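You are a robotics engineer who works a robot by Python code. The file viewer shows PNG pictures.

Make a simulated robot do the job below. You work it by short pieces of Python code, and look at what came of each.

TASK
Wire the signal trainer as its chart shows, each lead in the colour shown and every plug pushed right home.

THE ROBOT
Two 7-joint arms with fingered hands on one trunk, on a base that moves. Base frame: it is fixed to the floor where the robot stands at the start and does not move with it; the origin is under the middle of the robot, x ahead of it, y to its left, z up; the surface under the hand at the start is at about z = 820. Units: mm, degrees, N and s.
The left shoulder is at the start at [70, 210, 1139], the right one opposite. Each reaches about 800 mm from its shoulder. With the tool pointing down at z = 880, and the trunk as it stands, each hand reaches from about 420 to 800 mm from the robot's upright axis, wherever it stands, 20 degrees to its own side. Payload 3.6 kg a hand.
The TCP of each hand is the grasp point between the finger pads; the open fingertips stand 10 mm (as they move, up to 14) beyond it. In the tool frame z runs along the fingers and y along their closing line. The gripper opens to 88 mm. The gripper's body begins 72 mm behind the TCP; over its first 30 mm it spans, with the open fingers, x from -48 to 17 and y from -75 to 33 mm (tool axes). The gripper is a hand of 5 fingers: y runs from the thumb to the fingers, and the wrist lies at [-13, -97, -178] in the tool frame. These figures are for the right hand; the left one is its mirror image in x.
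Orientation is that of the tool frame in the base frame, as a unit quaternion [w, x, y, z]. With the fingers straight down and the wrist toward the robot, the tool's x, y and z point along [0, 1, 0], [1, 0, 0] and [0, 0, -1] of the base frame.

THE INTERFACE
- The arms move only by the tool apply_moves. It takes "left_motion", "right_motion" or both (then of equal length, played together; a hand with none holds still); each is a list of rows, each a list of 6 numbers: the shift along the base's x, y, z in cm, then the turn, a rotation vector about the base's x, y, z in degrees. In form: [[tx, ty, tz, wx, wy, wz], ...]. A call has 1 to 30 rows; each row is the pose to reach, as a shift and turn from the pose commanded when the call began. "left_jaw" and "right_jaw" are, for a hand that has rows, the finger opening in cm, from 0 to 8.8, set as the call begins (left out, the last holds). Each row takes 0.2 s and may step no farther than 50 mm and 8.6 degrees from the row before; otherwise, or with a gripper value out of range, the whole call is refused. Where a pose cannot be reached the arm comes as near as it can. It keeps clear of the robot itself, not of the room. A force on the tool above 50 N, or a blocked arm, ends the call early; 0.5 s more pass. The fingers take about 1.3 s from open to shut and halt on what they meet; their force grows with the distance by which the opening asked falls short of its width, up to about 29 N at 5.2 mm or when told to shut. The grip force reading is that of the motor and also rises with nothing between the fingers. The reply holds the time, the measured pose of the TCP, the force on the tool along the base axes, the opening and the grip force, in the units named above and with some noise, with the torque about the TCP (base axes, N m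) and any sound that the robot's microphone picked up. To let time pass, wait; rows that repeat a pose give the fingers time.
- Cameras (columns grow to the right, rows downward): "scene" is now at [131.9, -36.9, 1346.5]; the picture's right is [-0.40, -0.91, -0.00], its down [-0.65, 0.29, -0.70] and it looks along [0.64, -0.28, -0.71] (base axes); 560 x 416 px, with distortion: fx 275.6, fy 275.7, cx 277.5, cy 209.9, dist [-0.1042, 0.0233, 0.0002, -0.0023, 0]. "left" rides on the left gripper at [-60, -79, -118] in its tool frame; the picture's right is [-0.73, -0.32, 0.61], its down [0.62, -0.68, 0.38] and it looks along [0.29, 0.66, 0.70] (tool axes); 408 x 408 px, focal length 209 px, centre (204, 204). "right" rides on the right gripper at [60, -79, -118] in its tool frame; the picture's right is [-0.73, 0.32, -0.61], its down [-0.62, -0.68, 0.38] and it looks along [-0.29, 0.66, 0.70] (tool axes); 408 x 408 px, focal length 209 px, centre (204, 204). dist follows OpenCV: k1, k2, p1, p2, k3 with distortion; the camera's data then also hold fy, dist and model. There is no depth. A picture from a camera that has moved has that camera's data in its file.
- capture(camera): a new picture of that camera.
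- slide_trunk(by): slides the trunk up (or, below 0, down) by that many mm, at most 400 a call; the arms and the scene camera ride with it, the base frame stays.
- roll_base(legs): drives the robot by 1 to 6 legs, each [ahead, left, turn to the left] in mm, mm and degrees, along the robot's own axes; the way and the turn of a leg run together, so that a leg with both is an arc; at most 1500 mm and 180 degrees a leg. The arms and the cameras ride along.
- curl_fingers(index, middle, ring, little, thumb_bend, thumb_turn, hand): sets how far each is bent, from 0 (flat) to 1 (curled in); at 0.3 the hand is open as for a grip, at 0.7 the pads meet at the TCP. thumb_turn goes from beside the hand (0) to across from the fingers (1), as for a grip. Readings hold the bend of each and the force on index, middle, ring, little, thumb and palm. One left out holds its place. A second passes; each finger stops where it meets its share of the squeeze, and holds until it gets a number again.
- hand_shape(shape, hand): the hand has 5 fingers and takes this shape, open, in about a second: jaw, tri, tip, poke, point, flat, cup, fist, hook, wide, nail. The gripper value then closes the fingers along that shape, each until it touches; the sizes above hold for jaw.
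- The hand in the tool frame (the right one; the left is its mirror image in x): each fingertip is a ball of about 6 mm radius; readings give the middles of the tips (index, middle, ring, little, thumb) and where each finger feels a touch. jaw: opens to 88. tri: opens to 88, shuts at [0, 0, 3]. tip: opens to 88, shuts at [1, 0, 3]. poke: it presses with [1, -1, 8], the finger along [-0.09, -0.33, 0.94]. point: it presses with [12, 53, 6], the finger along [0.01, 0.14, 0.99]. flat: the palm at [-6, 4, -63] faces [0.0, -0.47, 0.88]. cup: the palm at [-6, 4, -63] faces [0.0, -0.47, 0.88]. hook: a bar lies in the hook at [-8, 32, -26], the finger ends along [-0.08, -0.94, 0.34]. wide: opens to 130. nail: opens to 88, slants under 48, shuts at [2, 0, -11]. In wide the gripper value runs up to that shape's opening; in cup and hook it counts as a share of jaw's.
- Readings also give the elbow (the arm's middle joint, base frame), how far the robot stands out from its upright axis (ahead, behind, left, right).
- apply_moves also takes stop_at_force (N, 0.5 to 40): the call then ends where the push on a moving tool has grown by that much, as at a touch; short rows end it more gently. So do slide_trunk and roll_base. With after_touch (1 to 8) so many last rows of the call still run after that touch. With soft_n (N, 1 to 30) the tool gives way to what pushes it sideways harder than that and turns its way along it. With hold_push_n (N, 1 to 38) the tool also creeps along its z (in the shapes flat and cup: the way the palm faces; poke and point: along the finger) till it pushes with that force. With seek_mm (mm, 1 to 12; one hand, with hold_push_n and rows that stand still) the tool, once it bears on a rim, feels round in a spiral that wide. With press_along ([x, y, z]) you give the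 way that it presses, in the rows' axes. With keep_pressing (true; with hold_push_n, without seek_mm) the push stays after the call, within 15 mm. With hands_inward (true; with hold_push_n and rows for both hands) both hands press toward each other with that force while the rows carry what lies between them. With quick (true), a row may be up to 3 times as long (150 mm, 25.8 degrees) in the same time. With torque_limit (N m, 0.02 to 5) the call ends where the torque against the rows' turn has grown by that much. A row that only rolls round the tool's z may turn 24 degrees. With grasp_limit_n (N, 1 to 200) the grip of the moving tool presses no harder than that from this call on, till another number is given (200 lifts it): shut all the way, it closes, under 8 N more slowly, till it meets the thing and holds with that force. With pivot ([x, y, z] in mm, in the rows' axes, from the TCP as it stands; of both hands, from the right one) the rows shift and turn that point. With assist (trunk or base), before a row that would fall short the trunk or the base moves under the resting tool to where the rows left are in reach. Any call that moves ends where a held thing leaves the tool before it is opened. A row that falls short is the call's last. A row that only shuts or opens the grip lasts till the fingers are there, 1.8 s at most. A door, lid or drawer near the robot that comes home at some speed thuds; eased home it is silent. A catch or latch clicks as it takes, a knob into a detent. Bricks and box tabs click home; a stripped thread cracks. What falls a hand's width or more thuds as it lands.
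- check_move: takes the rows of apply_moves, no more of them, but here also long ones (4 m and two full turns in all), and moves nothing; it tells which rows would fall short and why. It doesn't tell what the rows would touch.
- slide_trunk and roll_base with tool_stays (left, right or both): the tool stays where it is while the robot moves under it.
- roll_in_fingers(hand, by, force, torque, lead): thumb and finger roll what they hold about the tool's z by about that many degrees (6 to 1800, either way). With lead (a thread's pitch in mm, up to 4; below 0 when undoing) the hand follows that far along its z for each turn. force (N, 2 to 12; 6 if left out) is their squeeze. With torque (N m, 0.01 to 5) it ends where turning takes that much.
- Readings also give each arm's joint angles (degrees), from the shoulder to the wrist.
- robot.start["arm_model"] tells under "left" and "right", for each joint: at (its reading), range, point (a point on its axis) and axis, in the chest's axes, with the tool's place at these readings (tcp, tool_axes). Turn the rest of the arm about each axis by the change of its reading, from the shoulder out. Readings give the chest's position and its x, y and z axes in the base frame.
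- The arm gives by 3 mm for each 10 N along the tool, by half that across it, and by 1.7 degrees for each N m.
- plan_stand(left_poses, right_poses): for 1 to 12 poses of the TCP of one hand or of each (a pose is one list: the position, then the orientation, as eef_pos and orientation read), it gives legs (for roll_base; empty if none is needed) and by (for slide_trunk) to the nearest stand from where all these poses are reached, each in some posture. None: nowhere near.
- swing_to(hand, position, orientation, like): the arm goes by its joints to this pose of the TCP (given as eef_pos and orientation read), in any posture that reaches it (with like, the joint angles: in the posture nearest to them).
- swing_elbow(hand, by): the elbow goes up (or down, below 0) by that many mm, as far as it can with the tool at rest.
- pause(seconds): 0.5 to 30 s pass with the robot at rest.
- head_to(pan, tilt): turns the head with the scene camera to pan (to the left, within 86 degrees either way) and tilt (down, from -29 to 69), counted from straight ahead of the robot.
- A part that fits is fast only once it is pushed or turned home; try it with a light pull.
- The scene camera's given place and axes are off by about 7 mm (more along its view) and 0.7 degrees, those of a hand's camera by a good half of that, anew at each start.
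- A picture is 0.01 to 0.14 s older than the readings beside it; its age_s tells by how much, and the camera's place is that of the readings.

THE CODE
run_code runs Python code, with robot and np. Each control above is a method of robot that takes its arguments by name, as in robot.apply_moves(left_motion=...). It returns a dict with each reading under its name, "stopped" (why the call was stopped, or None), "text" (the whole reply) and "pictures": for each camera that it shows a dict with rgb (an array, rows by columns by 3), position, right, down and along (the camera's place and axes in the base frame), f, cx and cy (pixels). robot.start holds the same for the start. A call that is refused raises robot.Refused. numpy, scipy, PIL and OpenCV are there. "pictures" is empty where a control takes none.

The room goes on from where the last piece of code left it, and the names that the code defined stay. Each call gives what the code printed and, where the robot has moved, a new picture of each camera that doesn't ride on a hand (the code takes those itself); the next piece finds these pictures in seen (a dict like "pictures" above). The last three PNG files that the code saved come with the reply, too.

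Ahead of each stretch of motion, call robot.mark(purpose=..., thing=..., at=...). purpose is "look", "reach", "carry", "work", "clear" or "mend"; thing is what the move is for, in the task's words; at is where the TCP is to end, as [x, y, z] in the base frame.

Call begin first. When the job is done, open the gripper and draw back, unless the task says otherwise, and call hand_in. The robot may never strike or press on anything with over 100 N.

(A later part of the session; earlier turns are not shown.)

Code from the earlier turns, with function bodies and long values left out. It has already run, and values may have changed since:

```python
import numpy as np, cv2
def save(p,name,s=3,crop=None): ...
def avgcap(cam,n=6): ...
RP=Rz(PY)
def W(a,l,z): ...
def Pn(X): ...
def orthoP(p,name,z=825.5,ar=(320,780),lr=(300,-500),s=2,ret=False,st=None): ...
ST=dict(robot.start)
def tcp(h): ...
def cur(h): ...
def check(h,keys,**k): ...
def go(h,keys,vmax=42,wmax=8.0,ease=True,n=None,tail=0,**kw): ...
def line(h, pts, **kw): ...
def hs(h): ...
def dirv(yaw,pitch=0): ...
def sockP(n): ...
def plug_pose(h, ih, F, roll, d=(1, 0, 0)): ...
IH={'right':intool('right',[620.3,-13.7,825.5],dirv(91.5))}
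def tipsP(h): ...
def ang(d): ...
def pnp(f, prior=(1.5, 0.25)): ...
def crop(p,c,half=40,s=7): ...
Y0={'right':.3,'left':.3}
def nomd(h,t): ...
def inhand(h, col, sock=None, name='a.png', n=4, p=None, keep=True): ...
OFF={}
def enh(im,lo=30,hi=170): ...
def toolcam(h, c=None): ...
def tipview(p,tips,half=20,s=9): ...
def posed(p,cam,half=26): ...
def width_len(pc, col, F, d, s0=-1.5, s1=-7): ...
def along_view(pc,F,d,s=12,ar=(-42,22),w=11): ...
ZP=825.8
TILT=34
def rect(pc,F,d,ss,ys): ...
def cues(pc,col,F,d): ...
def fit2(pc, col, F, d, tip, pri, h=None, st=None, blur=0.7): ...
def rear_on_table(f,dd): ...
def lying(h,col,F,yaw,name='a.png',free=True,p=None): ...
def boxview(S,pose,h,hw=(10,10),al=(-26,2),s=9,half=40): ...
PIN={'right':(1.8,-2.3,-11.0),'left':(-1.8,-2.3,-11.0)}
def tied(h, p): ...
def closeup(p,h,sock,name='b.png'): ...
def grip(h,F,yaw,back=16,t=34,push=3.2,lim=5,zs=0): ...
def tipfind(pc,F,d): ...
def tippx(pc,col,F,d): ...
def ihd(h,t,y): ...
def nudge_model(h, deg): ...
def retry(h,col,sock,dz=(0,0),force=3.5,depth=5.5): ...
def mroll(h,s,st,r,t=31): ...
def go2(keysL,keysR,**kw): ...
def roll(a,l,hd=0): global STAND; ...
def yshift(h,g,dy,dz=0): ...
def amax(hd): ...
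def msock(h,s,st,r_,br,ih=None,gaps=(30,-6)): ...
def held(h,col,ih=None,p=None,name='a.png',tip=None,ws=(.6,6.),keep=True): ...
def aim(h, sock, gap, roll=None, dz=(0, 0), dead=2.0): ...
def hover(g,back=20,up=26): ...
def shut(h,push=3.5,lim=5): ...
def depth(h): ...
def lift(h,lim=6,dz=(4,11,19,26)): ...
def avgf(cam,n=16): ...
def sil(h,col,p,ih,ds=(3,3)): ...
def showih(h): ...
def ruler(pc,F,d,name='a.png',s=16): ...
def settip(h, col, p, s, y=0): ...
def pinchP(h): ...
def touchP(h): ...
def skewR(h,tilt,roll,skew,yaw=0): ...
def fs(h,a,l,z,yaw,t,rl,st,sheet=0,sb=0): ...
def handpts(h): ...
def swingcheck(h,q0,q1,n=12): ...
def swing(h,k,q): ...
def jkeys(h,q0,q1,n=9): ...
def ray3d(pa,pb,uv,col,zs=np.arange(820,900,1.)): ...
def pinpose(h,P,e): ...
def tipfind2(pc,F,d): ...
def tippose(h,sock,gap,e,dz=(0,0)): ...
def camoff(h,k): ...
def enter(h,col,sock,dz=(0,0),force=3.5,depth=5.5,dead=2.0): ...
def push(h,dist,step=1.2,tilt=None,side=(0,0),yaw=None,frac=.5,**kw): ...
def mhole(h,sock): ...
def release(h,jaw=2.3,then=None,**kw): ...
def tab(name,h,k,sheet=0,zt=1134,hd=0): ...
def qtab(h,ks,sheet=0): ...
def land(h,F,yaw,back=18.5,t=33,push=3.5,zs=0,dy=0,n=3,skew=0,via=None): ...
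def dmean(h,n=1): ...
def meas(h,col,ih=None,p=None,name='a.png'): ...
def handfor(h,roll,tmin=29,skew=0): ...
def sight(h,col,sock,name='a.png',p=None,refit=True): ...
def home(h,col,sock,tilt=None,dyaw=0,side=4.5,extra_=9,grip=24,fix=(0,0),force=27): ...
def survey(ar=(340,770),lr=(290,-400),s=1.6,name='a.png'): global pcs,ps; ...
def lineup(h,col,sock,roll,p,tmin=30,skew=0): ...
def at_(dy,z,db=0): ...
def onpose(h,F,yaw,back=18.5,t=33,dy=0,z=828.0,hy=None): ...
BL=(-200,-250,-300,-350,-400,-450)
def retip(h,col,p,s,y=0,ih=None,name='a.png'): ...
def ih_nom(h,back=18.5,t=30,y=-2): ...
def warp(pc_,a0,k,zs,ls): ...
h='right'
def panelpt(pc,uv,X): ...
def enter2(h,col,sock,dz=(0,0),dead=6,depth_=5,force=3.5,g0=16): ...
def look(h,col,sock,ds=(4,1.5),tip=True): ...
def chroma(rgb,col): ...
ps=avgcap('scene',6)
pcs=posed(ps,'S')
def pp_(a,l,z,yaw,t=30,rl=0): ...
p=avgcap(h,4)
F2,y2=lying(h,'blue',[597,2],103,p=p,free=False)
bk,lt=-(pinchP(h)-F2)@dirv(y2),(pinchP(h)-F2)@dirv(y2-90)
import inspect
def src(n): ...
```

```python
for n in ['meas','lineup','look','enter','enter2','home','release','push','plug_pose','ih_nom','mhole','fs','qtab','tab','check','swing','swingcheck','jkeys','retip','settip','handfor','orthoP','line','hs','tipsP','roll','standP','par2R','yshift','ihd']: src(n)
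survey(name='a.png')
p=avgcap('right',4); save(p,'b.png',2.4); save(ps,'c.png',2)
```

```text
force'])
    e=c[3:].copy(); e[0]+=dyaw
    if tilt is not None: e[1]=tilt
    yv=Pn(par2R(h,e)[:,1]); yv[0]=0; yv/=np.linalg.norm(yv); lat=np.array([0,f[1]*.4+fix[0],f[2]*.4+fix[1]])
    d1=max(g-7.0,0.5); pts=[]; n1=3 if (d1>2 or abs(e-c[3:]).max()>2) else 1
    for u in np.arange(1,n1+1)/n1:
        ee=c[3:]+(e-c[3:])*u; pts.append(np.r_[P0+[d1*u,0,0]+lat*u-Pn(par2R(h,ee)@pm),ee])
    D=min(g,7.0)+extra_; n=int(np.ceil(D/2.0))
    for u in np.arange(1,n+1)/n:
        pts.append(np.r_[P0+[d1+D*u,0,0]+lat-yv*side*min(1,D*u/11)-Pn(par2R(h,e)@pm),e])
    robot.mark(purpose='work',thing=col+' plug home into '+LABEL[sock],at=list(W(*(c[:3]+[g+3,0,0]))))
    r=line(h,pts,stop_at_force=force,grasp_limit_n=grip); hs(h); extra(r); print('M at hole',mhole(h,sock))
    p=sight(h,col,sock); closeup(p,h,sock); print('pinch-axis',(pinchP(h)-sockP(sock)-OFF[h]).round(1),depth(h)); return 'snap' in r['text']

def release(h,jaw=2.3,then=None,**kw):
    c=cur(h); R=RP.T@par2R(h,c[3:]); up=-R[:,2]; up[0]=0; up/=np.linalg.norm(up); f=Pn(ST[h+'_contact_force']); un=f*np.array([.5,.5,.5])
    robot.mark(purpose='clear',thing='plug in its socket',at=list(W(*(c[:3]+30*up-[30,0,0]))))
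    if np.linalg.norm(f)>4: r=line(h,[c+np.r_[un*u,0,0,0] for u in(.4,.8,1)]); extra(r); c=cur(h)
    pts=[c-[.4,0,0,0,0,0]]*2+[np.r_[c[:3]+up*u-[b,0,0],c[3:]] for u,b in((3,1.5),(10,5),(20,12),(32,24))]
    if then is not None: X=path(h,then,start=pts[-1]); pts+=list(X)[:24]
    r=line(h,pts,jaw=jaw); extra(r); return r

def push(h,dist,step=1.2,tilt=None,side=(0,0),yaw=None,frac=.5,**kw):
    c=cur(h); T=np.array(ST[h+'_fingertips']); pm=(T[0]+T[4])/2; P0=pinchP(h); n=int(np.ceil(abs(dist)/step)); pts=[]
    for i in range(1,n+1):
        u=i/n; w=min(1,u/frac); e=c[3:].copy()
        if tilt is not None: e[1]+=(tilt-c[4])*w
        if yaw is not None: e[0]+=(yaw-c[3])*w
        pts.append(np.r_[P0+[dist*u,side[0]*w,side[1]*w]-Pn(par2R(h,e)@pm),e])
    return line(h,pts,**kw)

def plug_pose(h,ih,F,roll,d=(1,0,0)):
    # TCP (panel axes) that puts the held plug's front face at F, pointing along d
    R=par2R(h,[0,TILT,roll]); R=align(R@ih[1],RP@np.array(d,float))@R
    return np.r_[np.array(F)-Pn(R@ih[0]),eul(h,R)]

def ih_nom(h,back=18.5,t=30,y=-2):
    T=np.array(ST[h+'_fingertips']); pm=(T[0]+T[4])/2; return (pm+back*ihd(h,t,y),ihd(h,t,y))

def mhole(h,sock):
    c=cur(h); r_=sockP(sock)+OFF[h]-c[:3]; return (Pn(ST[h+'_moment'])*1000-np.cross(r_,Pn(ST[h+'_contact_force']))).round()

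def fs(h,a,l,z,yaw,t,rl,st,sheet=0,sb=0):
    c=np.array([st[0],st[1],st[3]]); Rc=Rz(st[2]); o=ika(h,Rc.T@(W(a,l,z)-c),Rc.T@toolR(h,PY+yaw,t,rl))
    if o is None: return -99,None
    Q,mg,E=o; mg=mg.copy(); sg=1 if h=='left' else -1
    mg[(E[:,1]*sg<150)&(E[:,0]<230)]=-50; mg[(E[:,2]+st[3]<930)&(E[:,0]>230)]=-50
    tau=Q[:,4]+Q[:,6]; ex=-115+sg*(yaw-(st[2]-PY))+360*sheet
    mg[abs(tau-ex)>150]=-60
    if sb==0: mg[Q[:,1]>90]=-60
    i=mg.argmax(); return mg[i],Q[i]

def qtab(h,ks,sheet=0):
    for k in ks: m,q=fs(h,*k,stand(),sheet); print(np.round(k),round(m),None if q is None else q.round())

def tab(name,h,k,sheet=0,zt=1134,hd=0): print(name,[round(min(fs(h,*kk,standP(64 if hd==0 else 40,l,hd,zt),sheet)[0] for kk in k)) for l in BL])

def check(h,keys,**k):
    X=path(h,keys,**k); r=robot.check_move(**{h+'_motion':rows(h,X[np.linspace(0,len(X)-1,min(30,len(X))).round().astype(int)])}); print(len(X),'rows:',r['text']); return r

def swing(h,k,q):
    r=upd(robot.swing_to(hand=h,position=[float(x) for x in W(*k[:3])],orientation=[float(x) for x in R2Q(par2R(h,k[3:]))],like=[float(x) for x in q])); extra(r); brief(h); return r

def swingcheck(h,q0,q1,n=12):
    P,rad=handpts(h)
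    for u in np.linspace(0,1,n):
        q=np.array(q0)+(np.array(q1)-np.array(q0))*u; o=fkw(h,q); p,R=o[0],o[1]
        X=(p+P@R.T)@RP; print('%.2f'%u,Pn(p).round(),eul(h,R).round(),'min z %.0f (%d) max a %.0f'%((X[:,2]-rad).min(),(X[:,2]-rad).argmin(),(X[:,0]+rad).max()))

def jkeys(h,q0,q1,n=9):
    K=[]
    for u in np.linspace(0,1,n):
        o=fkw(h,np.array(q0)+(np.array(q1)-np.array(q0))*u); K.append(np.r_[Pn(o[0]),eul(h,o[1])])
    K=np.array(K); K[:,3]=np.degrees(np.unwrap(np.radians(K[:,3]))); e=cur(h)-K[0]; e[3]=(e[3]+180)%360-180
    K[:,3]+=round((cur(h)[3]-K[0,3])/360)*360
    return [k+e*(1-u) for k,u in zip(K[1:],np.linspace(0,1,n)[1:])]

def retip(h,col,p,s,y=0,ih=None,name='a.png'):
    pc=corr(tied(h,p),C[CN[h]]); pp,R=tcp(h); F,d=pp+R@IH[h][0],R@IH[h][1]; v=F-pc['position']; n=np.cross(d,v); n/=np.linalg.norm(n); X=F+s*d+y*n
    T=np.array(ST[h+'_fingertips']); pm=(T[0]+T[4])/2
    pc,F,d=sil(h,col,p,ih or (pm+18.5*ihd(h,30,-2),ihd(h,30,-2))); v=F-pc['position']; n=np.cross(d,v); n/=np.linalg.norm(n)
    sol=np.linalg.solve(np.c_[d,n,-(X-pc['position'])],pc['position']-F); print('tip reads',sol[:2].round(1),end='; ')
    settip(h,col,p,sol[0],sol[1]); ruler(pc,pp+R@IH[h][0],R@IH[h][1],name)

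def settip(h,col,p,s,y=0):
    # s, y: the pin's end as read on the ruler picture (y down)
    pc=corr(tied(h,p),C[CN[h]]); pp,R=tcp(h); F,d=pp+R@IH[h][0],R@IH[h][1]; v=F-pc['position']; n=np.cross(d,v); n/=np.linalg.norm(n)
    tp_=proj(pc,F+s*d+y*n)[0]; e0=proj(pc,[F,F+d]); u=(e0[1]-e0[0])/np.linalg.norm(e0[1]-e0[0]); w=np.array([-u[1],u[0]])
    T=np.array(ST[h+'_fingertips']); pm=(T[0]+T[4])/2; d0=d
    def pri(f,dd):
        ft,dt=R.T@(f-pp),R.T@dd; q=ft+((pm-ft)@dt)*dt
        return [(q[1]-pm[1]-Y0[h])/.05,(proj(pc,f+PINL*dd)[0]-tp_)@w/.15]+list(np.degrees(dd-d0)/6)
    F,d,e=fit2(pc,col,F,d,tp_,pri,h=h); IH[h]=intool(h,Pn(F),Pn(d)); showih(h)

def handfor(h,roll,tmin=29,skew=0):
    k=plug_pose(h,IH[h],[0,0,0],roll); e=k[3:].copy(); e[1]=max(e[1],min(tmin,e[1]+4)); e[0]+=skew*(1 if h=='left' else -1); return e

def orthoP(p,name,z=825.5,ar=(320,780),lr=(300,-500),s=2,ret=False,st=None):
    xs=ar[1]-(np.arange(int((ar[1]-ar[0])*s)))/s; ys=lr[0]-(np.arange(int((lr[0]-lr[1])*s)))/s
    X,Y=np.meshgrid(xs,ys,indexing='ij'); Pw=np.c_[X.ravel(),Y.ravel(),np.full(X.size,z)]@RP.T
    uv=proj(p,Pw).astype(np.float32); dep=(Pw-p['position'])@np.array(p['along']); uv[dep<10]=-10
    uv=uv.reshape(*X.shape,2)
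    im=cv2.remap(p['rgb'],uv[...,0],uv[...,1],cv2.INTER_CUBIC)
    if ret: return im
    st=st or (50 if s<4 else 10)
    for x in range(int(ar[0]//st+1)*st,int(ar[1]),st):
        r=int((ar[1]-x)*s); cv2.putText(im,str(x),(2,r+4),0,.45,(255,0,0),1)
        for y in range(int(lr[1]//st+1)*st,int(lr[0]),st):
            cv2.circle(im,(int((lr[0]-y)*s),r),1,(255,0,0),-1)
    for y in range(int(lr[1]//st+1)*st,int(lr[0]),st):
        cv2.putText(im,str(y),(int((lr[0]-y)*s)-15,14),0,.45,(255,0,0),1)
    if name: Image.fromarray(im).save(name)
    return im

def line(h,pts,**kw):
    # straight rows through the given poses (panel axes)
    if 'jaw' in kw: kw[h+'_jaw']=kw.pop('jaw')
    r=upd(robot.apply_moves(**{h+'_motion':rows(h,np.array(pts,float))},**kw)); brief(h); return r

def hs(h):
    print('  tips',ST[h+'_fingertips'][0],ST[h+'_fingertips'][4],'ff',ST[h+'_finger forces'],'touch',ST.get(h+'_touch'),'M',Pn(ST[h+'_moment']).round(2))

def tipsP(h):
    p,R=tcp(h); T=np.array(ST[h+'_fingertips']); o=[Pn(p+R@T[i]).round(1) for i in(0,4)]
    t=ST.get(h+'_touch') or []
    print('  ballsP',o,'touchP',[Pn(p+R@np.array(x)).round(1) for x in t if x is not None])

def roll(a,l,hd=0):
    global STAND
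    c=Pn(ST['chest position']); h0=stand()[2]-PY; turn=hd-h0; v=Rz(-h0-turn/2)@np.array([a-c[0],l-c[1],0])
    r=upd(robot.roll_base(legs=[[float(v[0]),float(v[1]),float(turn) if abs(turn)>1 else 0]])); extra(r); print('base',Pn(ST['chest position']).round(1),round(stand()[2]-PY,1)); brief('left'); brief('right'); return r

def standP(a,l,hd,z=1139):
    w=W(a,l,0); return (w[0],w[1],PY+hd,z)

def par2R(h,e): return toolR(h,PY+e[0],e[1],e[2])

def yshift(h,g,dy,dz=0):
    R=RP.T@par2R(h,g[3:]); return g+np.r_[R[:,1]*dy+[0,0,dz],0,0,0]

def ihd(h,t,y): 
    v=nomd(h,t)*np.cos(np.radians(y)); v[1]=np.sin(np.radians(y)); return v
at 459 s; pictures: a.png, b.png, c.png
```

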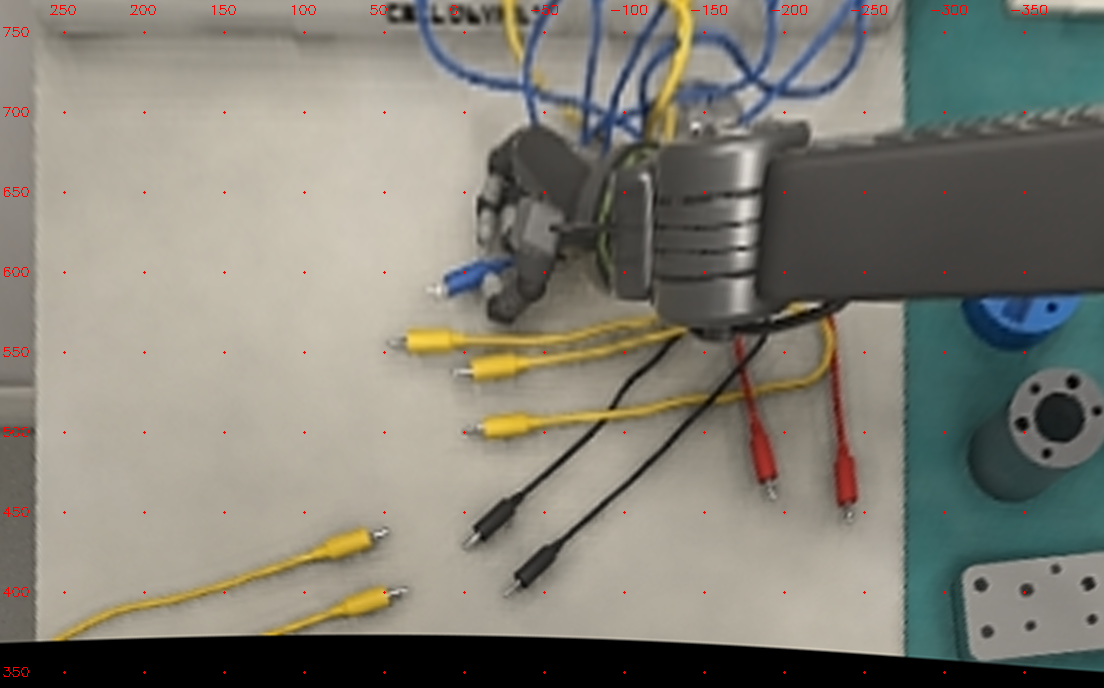

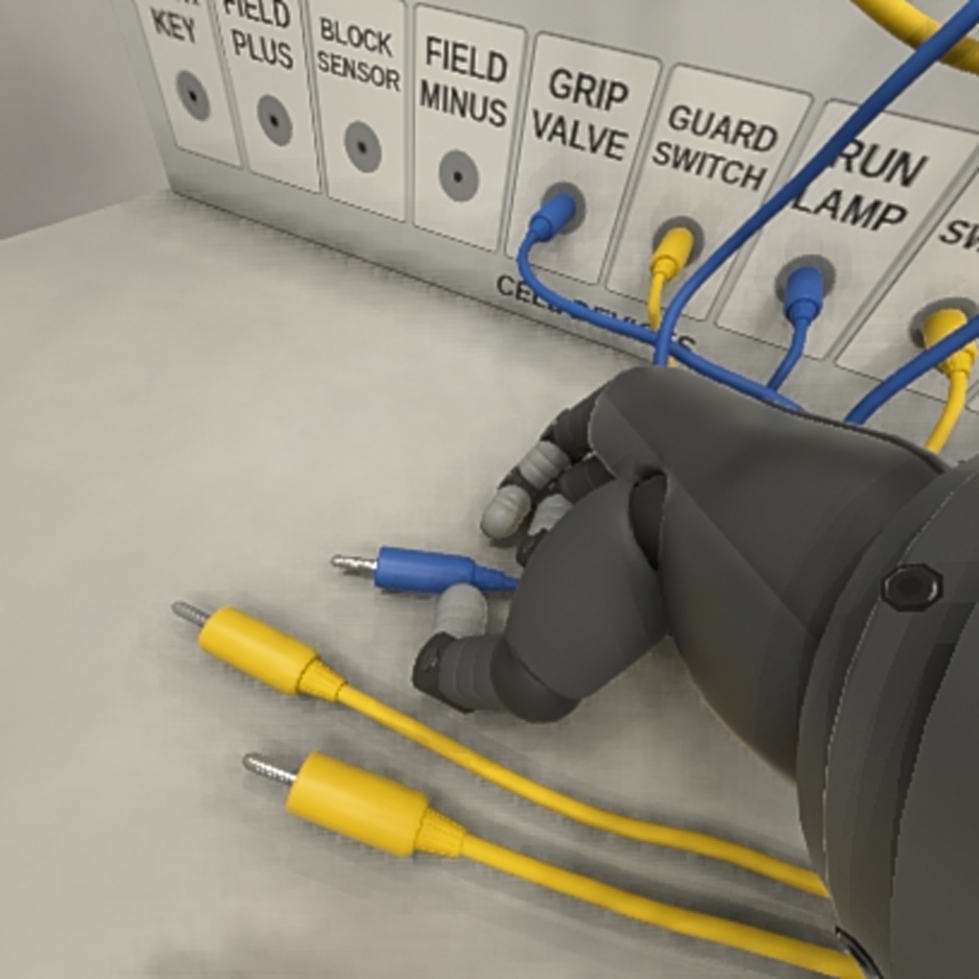

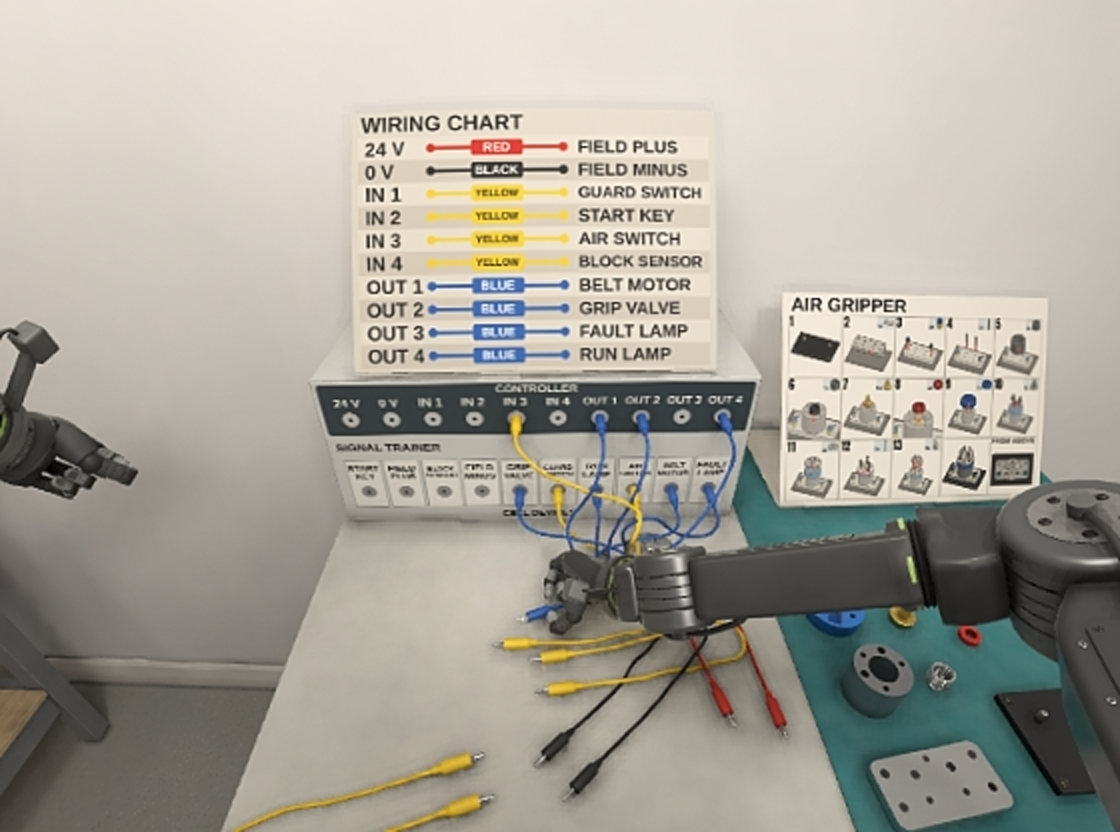

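```python
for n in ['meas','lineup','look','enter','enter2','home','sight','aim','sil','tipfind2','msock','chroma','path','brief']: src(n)
print(OFF,PIN,Y0,TILT,BL)
hs('right'); tipsP('right'); print(np.array(ST['right_fingertips']))
```

```text
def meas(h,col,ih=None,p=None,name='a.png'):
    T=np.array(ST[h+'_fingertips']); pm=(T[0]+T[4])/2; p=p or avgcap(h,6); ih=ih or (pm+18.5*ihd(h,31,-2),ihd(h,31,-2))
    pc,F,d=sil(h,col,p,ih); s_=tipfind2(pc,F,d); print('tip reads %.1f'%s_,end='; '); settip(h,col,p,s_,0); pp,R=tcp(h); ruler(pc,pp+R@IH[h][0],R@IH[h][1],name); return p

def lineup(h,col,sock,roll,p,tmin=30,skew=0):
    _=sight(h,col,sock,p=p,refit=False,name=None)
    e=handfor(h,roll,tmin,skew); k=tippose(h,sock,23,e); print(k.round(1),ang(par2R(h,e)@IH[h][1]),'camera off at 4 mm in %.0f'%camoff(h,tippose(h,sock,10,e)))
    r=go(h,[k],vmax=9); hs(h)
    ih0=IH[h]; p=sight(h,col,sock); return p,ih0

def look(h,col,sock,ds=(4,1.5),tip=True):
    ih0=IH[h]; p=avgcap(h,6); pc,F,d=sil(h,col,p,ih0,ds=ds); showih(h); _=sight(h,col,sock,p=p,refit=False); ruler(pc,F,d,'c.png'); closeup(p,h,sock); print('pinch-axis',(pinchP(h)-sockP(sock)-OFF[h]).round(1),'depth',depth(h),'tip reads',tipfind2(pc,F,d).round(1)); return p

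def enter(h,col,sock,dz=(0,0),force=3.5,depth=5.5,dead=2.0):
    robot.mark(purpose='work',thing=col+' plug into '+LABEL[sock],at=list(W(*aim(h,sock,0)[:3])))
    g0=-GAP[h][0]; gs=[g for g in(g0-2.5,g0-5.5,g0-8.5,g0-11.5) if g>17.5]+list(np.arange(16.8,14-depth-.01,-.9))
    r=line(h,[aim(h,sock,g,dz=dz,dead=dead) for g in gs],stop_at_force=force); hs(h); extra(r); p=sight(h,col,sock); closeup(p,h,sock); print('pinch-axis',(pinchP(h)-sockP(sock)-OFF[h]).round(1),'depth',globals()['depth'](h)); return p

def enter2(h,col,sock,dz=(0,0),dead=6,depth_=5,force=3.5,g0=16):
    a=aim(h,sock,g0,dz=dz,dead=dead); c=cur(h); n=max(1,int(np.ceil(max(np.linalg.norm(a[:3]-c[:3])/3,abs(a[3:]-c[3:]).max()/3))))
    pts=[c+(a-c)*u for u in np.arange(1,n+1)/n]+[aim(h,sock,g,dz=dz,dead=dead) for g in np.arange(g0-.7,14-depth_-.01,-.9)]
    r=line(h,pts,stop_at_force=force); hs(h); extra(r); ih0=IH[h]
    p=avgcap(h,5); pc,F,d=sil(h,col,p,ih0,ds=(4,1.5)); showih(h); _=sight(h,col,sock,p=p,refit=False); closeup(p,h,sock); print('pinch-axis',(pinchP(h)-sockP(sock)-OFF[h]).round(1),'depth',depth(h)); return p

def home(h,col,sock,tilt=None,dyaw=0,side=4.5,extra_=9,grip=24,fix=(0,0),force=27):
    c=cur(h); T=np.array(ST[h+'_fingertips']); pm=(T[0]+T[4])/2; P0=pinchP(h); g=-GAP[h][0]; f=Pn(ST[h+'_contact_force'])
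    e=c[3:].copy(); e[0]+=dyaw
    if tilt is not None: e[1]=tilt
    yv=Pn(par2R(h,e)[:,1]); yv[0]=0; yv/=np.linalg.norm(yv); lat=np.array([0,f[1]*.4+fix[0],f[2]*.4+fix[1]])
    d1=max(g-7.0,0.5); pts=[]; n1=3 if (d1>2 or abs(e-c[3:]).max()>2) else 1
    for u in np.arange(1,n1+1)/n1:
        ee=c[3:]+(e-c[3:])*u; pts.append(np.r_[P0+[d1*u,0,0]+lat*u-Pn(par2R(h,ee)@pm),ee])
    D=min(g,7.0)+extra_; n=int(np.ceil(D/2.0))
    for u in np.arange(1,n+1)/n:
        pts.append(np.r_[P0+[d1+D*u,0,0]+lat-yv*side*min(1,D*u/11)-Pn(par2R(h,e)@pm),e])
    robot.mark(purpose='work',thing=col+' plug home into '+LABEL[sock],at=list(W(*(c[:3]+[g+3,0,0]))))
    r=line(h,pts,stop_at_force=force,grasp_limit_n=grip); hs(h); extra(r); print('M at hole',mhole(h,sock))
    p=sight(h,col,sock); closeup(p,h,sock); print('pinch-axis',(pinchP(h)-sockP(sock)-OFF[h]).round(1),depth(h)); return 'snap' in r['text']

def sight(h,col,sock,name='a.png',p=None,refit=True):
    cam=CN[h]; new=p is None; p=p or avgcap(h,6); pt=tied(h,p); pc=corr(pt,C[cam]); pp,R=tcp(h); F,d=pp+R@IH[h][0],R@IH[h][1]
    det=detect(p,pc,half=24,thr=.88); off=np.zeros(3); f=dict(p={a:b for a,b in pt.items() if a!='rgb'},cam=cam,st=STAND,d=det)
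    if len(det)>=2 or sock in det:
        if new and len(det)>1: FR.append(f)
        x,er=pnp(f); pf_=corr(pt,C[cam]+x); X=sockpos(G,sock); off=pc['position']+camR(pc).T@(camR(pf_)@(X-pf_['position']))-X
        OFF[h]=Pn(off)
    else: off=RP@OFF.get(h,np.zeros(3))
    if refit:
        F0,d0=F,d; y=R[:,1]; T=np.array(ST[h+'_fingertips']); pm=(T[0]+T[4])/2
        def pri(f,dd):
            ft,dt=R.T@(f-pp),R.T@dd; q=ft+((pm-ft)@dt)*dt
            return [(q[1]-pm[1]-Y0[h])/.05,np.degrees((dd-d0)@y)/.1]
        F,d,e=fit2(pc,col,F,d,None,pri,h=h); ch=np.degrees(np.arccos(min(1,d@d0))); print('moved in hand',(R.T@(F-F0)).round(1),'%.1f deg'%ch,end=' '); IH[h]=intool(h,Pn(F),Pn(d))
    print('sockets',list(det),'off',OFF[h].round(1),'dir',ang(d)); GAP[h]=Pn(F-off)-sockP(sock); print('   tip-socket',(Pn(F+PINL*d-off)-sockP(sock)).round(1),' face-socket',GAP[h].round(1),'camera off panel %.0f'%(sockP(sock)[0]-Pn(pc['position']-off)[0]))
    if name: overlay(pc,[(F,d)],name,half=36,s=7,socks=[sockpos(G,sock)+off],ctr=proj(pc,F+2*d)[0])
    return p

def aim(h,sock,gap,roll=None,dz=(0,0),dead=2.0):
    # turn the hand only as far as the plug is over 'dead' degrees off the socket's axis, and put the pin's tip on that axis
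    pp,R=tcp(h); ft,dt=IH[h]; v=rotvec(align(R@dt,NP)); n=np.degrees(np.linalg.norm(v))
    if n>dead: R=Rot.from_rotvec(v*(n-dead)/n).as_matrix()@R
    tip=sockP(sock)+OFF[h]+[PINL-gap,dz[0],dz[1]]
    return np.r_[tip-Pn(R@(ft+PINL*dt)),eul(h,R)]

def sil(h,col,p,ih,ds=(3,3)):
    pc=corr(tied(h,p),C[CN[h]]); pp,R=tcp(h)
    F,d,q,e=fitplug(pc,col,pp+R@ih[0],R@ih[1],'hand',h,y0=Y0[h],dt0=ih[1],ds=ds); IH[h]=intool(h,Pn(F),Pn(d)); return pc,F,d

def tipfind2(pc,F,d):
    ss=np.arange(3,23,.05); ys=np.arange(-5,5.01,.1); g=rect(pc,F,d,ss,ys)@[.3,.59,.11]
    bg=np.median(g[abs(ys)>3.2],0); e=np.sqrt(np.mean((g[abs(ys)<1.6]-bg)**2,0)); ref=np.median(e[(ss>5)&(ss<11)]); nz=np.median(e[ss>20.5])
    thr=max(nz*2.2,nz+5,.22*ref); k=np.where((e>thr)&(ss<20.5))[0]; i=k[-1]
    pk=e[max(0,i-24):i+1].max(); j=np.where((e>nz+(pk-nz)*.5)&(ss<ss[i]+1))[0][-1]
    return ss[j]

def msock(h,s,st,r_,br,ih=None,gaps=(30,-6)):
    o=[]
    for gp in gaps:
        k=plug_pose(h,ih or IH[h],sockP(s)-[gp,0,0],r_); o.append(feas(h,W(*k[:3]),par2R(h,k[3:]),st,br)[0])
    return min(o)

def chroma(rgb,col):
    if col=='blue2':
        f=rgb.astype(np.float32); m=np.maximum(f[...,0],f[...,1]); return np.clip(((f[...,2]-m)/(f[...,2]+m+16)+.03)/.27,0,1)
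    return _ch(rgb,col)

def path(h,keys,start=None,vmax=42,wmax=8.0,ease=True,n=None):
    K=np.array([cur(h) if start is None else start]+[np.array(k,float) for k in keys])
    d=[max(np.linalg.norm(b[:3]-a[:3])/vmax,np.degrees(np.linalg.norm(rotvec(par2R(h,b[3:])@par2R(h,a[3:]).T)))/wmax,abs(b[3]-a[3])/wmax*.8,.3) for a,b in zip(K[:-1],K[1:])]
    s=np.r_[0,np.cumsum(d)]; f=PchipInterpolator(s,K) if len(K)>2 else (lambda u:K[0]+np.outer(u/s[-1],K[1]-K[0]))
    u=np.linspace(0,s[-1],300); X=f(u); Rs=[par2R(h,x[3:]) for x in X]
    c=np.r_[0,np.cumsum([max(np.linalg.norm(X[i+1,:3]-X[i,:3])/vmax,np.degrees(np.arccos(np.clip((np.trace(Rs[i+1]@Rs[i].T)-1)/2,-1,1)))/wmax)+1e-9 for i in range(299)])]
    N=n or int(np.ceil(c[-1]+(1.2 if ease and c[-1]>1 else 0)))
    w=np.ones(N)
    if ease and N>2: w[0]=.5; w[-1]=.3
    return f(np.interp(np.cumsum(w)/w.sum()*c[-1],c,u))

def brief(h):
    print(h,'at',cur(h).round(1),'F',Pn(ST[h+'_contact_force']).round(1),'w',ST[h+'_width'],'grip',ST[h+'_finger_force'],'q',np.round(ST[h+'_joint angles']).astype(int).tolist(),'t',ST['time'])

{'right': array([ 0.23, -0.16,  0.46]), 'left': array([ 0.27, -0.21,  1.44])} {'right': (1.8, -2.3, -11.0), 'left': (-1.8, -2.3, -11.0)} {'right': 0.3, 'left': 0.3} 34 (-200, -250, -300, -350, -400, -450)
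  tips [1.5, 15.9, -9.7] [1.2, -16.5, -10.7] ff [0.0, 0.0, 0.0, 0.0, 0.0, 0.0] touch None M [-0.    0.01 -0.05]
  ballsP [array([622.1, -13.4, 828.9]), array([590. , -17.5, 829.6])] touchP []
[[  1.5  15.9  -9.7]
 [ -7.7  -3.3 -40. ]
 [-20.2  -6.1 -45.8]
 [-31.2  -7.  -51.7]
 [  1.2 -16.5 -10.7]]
at 459 s; pictures: none, as the robot has not moved
```

```python
h='right'; p_,R_=tcp(h)
for T in np.array(ST[h+'_fingertips']): print(Pn(p_+R_@T).round(1))
P,rad=handpts(h); X=(p_+P@R_.T)@RP; i=np.argsort(X[:,2]-rad)[:10]; print(np.c_[X[i],rad[i]].round(1))
F,yw=lying(h,'blue',[591.8,8.6],111.7,p=p,free=False)
orthoP(pcs,'b.png',ZP,(520,720),(60,-160),4.5,st=20);
```

```text
[622.1 -13.4 828.9]
[605.5 -39.3 849.5]
[604.1 -53.1 847.7]
[604.5 -65.6 846.8]
[590.  -17.5 829.6]
[[ 605.4   -6.8  813.2    2. ]
 [ 661.4  -62.3  819.3    0. ]
 [ 623.9  -10.3  825.2    4. ]
 [ 588.1  -14.   825.2    4. ]
 [ 622.5  -74.4  832.1    0. ]
 [ 552.   -43.7  862.2    0. ]
 [ 661.1  -10.   864.3    0. ]
 [ 647.9  -96.   870.     0. ]
 [ 540.5 -107.2  870.2    0. ]
 [ 642.4  -41.5  904.9    0. ]]
flat fit [591.8   8.6 825.8] [111.7   0. ] 0.073 -0.20
at 459 s; pictures: a.png, b.png
```

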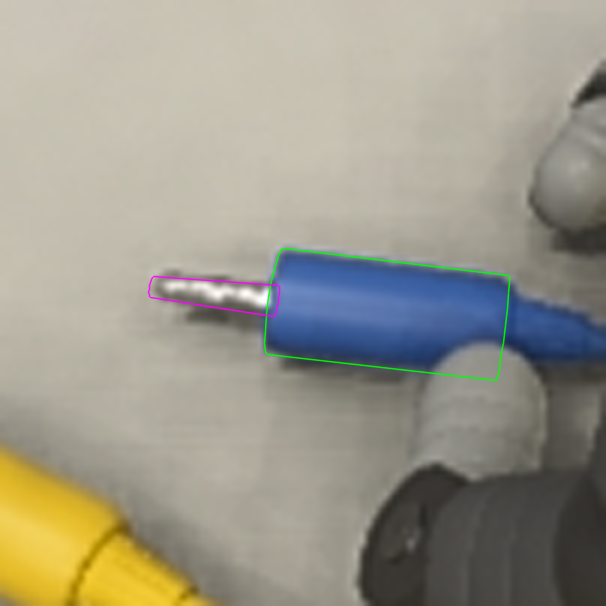

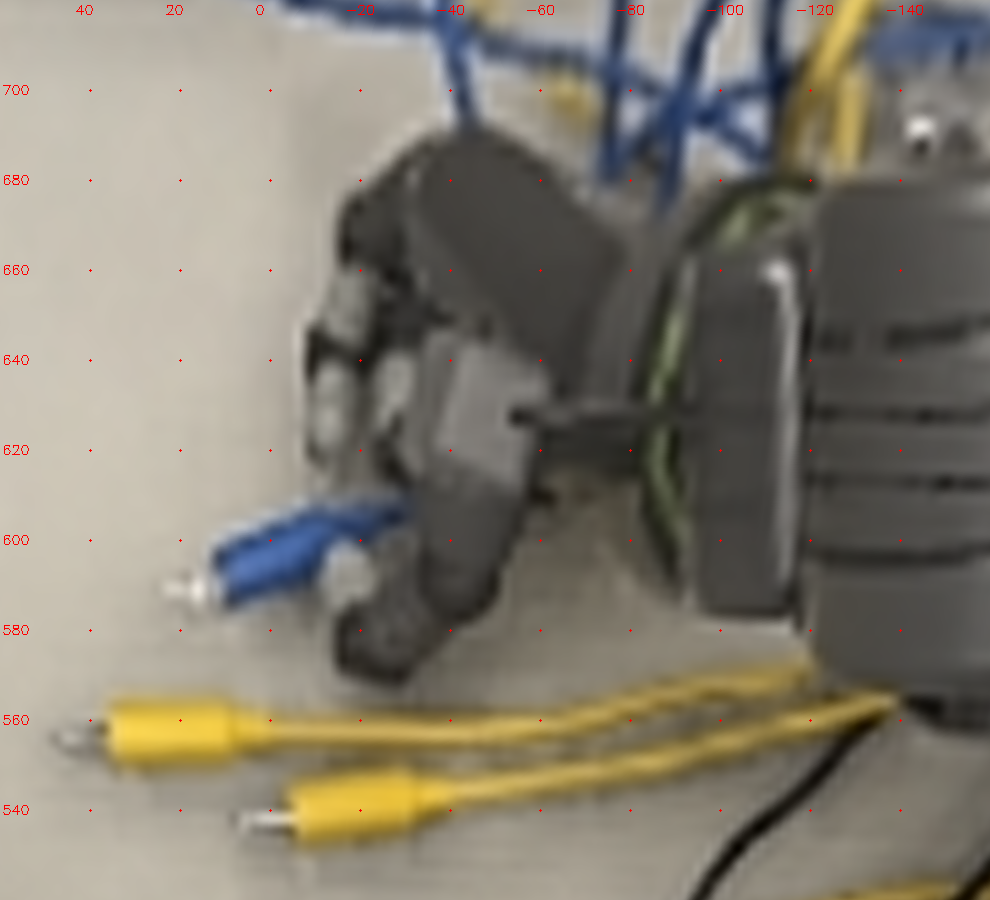

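```python
h='right'
g=onpose(h,F,yw,back=18.5,t=33,z=828.6,hy=yw-2)
m1=onpose(h,F,yw,back=25,t=34,z=831,hy=yw-7,dy=0)
m2=onpose(h,F,yw,back=20,t=34,z=830.5,hy=yw-2,dy=0)
print(cur(h).round(1),m1.round(1),m2.round(1),g.round(1))
check(h,[m1,m2,g],vmax=7,wmax=5)
robot.mark(purpose='reach',thing='blue lead, free plug',at=list(W(*g[:3])))
r=go(h,[m1,m2,g],vmax=7,wmax=5); hs(h); tipsP(h)
F,yw=lying(h,'blue',F,yw,free=False)
v=pinchP(h)[:2]-F[:2]; print('back',-(v@dirv(yw)[:2]),'lat',v@dirv(yw-90)[:2])
```

```text
[605.9 -11.1 819.9  95.9  32.5   0.1] [601.8  -9.6 821.8 104.7  34.    0.2] [599.6  -4.9 821.3 109.7  34.    0.2] [599.1  -3.7 819.3 109.7  33.    0.2]
5 rows: every row is in reach
right fingertips at the last pose, as now bent (base frame): [[593.0, -167.0, 828.0], [576.0, -193.0, 847.0], [574.0, -206.0, 846.0], [574.0, -219.0, 845.0], [560.0, -170.0, 829.0]]
right at [599.2  -2.8 820.2 110.   33.5  -0. ] F [-1.3 -0.6  0.9] w 21.0 grip 0.1 q [92, 27, -126, 93, -134, 9, -83] t 460.3
  tips [2.4, 16.0, -11.2] [1.2, -16.5, -10.7] ff [0.0, 0.0, 0.0, 0.0, 0.1, 0.0] touch None M [-0.01 -0.01 -0.07]
  ballsP [array([615.6,  -1.3, 830.9]), array([585.3, -13. , 829.8])] touchP []
flat fit [593.8  14.8 825.8] [109.1  -0. ] 0.083 -0.12
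back 22.93163716469113 lat -0.8189707176088391
at 460 s; pictures: scene, a.png
```

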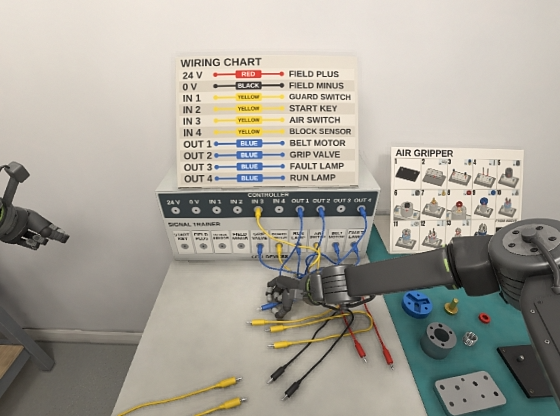

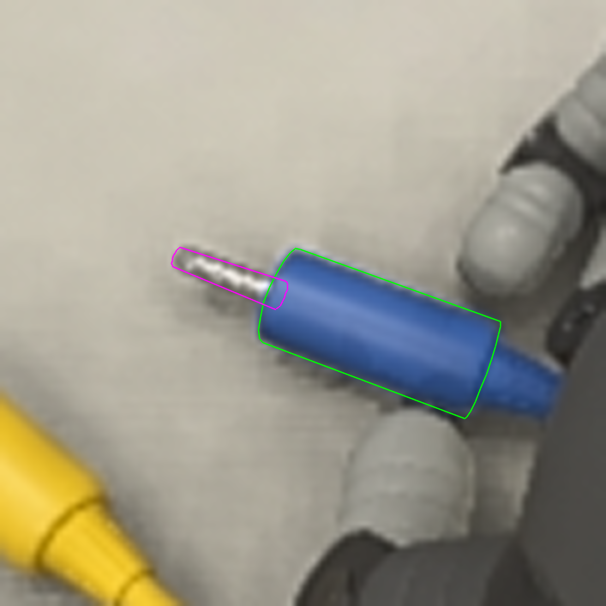

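```python
zb=land(h,F,yw,back=20,t=34,skew=1,n=2); print(zb)
F,yw=lying(h,'blue',F,yw,free=False)
v=pinchP(h)[:2]-F[:2]; bk=-(v@dirv(yw)[:2]); print('back',bk,'lat',v@dirv(yw-90)[:2])
if zb<828.9 and bk<23:
    shut(h); lift(h,lim=6,dz=(4,11,18))
    ih=ih_nom(h,bk,32,-2); p=meas(h,'blue',ih=ih,name='b.png'); save(p,'c.png',2.4)
```

```text
right at [599.9  -0.3 816.7 108.3  33.5   3.3] F [-0.2  0.2  2.2] w 21.1 grip 0.0 q [96, 23, -131, 92, -128, 8, -81] t 461.2
right at [599.8  -0.3 816.9 108.3  33.5   3.3] F [-1.4 -0.4  2.4] w 20.7 grip 0.1 q [96, 24, -131, 92, -128, 8, -81] t 461.8
  tips [2.4, 16.0, -11.2] [1.2, -16.5, -10.7] ff [2.9, 0.0, 0.0, 0.0, 0.1, 0.0] touch [[-3.2, 18.5, -6.6], None, None, None, None] M [ 0.01 -0.11 -0.03]
  ballsP [array([616.9,   0.9, 826.6]), array([586.3, -10. , 827.4])] touchP [array([619.6,  -0.5, 819.6])]
827.4248882236984
flat fit [594.2  18.3 825.8] [107.5  -0. ] 0.074 -0.14
back 23.974852279360654 lat 0.16664266381525977
at 462 s; pictures: scene, a.png
```

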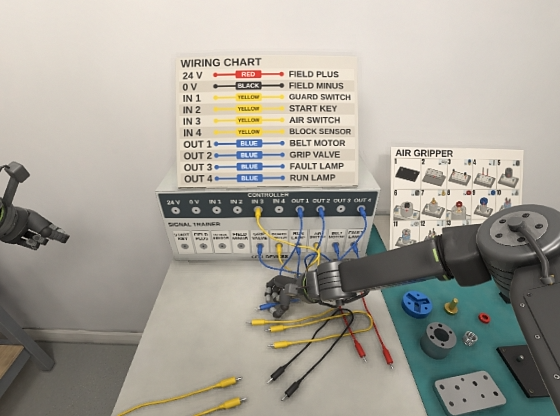

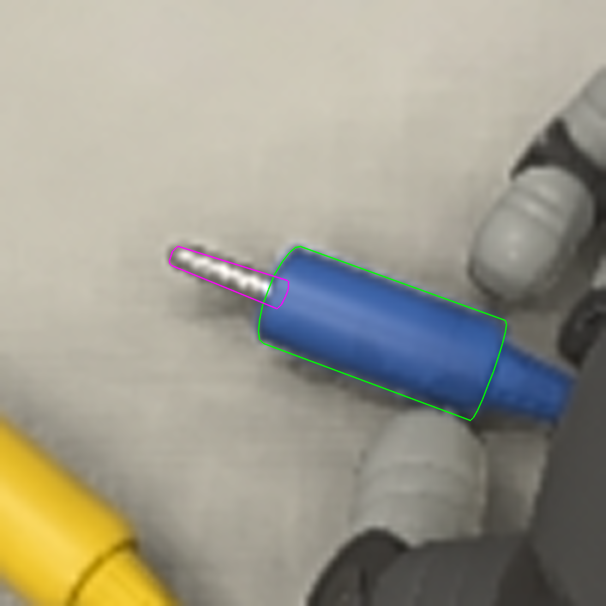

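```python
robot.mark(purpose='reach',thing='blue lead, free plug',at=list(W(*cur(h)[:3])))
shut(h)
F,yw=lying(h,'blue',F,yw,free=False)
v=pinchP(h)[:2]-F[:2]; bk=-(v@dirv(yw)[:2]); print('back',bk,'lat',v@dirv(yw-90)[:2],depth(h))
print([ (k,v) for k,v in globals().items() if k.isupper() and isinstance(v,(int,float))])
```

```text
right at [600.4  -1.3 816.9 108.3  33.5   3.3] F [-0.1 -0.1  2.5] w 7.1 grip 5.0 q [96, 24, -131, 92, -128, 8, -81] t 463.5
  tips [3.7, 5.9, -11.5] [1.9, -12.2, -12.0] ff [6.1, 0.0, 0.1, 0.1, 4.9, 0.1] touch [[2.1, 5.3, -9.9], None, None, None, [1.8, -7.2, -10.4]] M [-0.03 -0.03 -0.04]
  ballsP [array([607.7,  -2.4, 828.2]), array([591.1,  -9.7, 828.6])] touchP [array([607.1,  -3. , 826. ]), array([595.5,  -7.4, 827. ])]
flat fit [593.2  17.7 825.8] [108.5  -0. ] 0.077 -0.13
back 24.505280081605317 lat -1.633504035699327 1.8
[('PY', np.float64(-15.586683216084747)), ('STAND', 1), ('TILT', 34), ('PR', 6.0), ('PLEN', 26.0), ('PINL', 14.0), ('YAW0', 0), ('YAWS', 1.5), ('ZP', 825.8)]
at 464 s; pictures: scene, a.png
```

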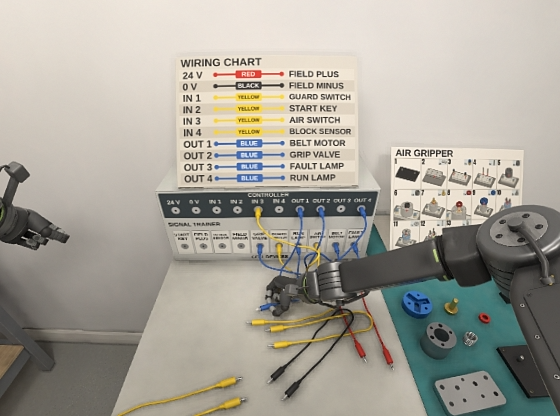

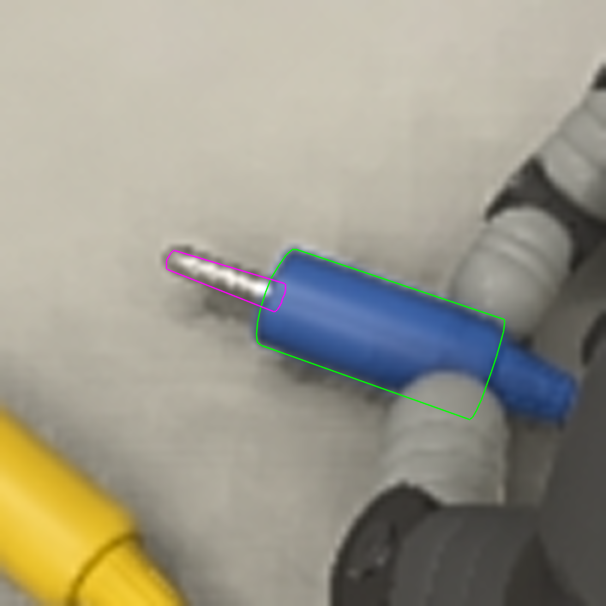

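```python
robot.mark(purpose='carry',thing='blue plug to OUT 3',at=list(W(*(sockP('U8')-[45,0,0]))))
lift(h,lim=7,dz=(4,11,18))
ih=ih_nom(h,24.5,33,0); p=meas(h,'blue',ih=ih,name='b.png'); save(p,'c.png',2.4); survey(ar=(480,770),lr=(120,-300),s=2.4)
```

```text
right at [601.    1.2 832.8 108.3  33.5   3.3] F [-1.6  0.3 -0.3] w 4.6 grip 3.0 q [99, 23, -133, 94, -126, 7, -81] t 464.7
  tips [2.9, 6.9, -9.2] [1.2, -12.9, -11.1] ff [3.9, 0.0, 0.0, 0.1, 3.5, 0.0] touch [[1.5, 3.5, -9.3], None, None, None, [1.4, -7.8, -9.5]] M [-0.02  0.02 -0.05]
  shallow by 1.0
tip reads 15.1; in tool [21.8 -4.1  3.3] tilt 30.5 yaw -3.3 back 23.9 axis-pinch [-0.8  0.3  1.4] th 11.7
at 465 s; pictures: scene, b.png, c.png, a.png
```

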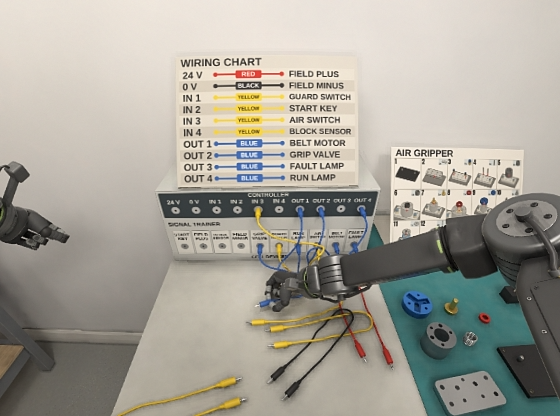

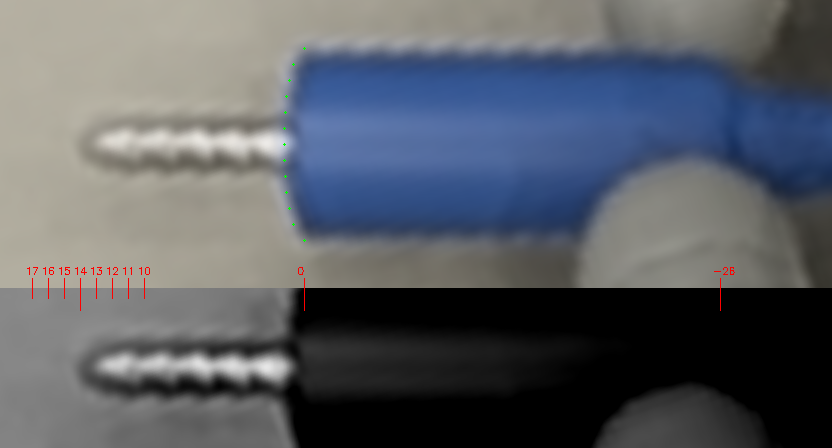

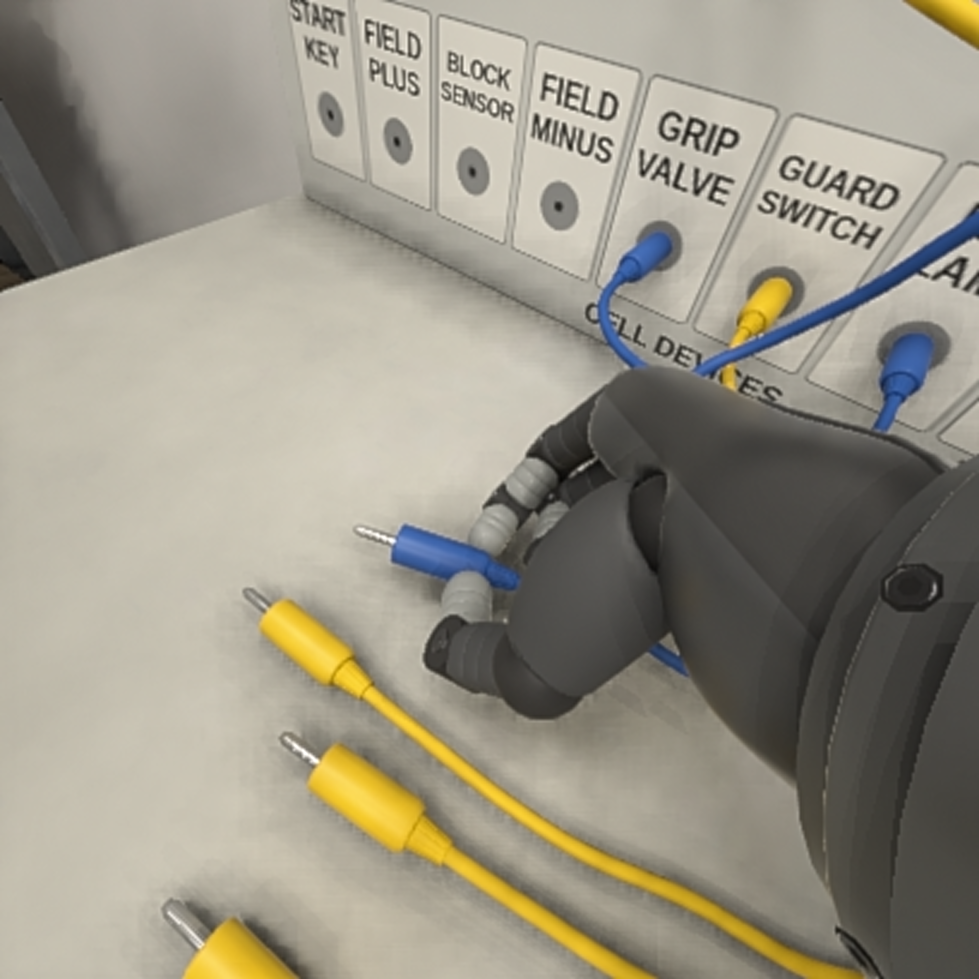

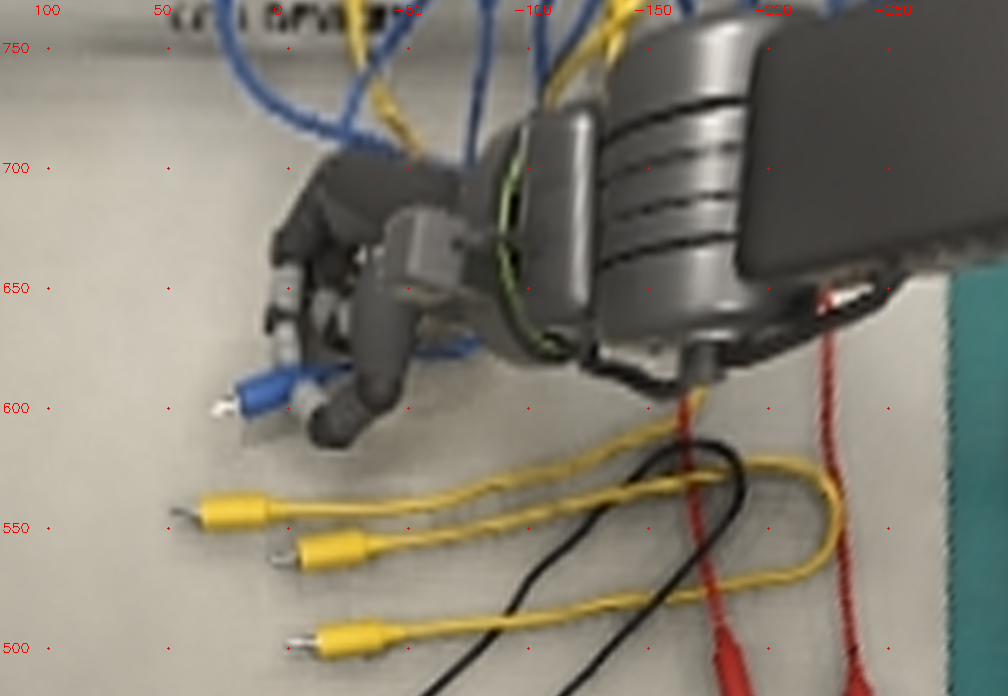

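```python
s='U8'; col='blue'
pre0=plug_pose(h,IH[h],sockP(s)-[42,0,-2],12); print(pre0.round(1))
keys=[[575,-8,855,98,33,3],[545,-70,905,60,32,6],[575,-150,960,18,31,10],[640,pre0[1]+2,pre0[2]-1,pre0[3]+1,pre0[4],pre0[5]],pre0]
qtab(h,keys,0); check(h,keys,vmax=32)
```

```text
[ 691.  -178.   982.5   -3.4   29.8   11.9]
[575  -8 855  98  33   3] 30 [  66.   38.  -85.  107. -134.   45.  -98.]
[545 -70 905  60  32   6] 16 [ 112.   32. -131.  128. -143.   60.  -20.]
[ 575 -150  960   18   31   10] 10 [ 127.   27. -135.  123. -111.   71.    0.]
[ 640. -176.  982.   -2.   30.   12.] 8 [ 128.   18. -139.  101.  -92.   70.   -2.]
[ 691. -178.  983.   -3.   30.   12.] 9 [ 122.   15. -138.   87.  -90.   70.  -11.]
17 rows: every row is in reach
right fingertips at the last pose, as now bent (base frame): [[612.0, -366.0, 992.0], [588.0, -354.0, 1019.0], [575.0, -346.0, 1018.0], [565.0, -342.0, 1018.0], [617.0, -348.0, 996.0]]
at 465 s; pictures: scene
```

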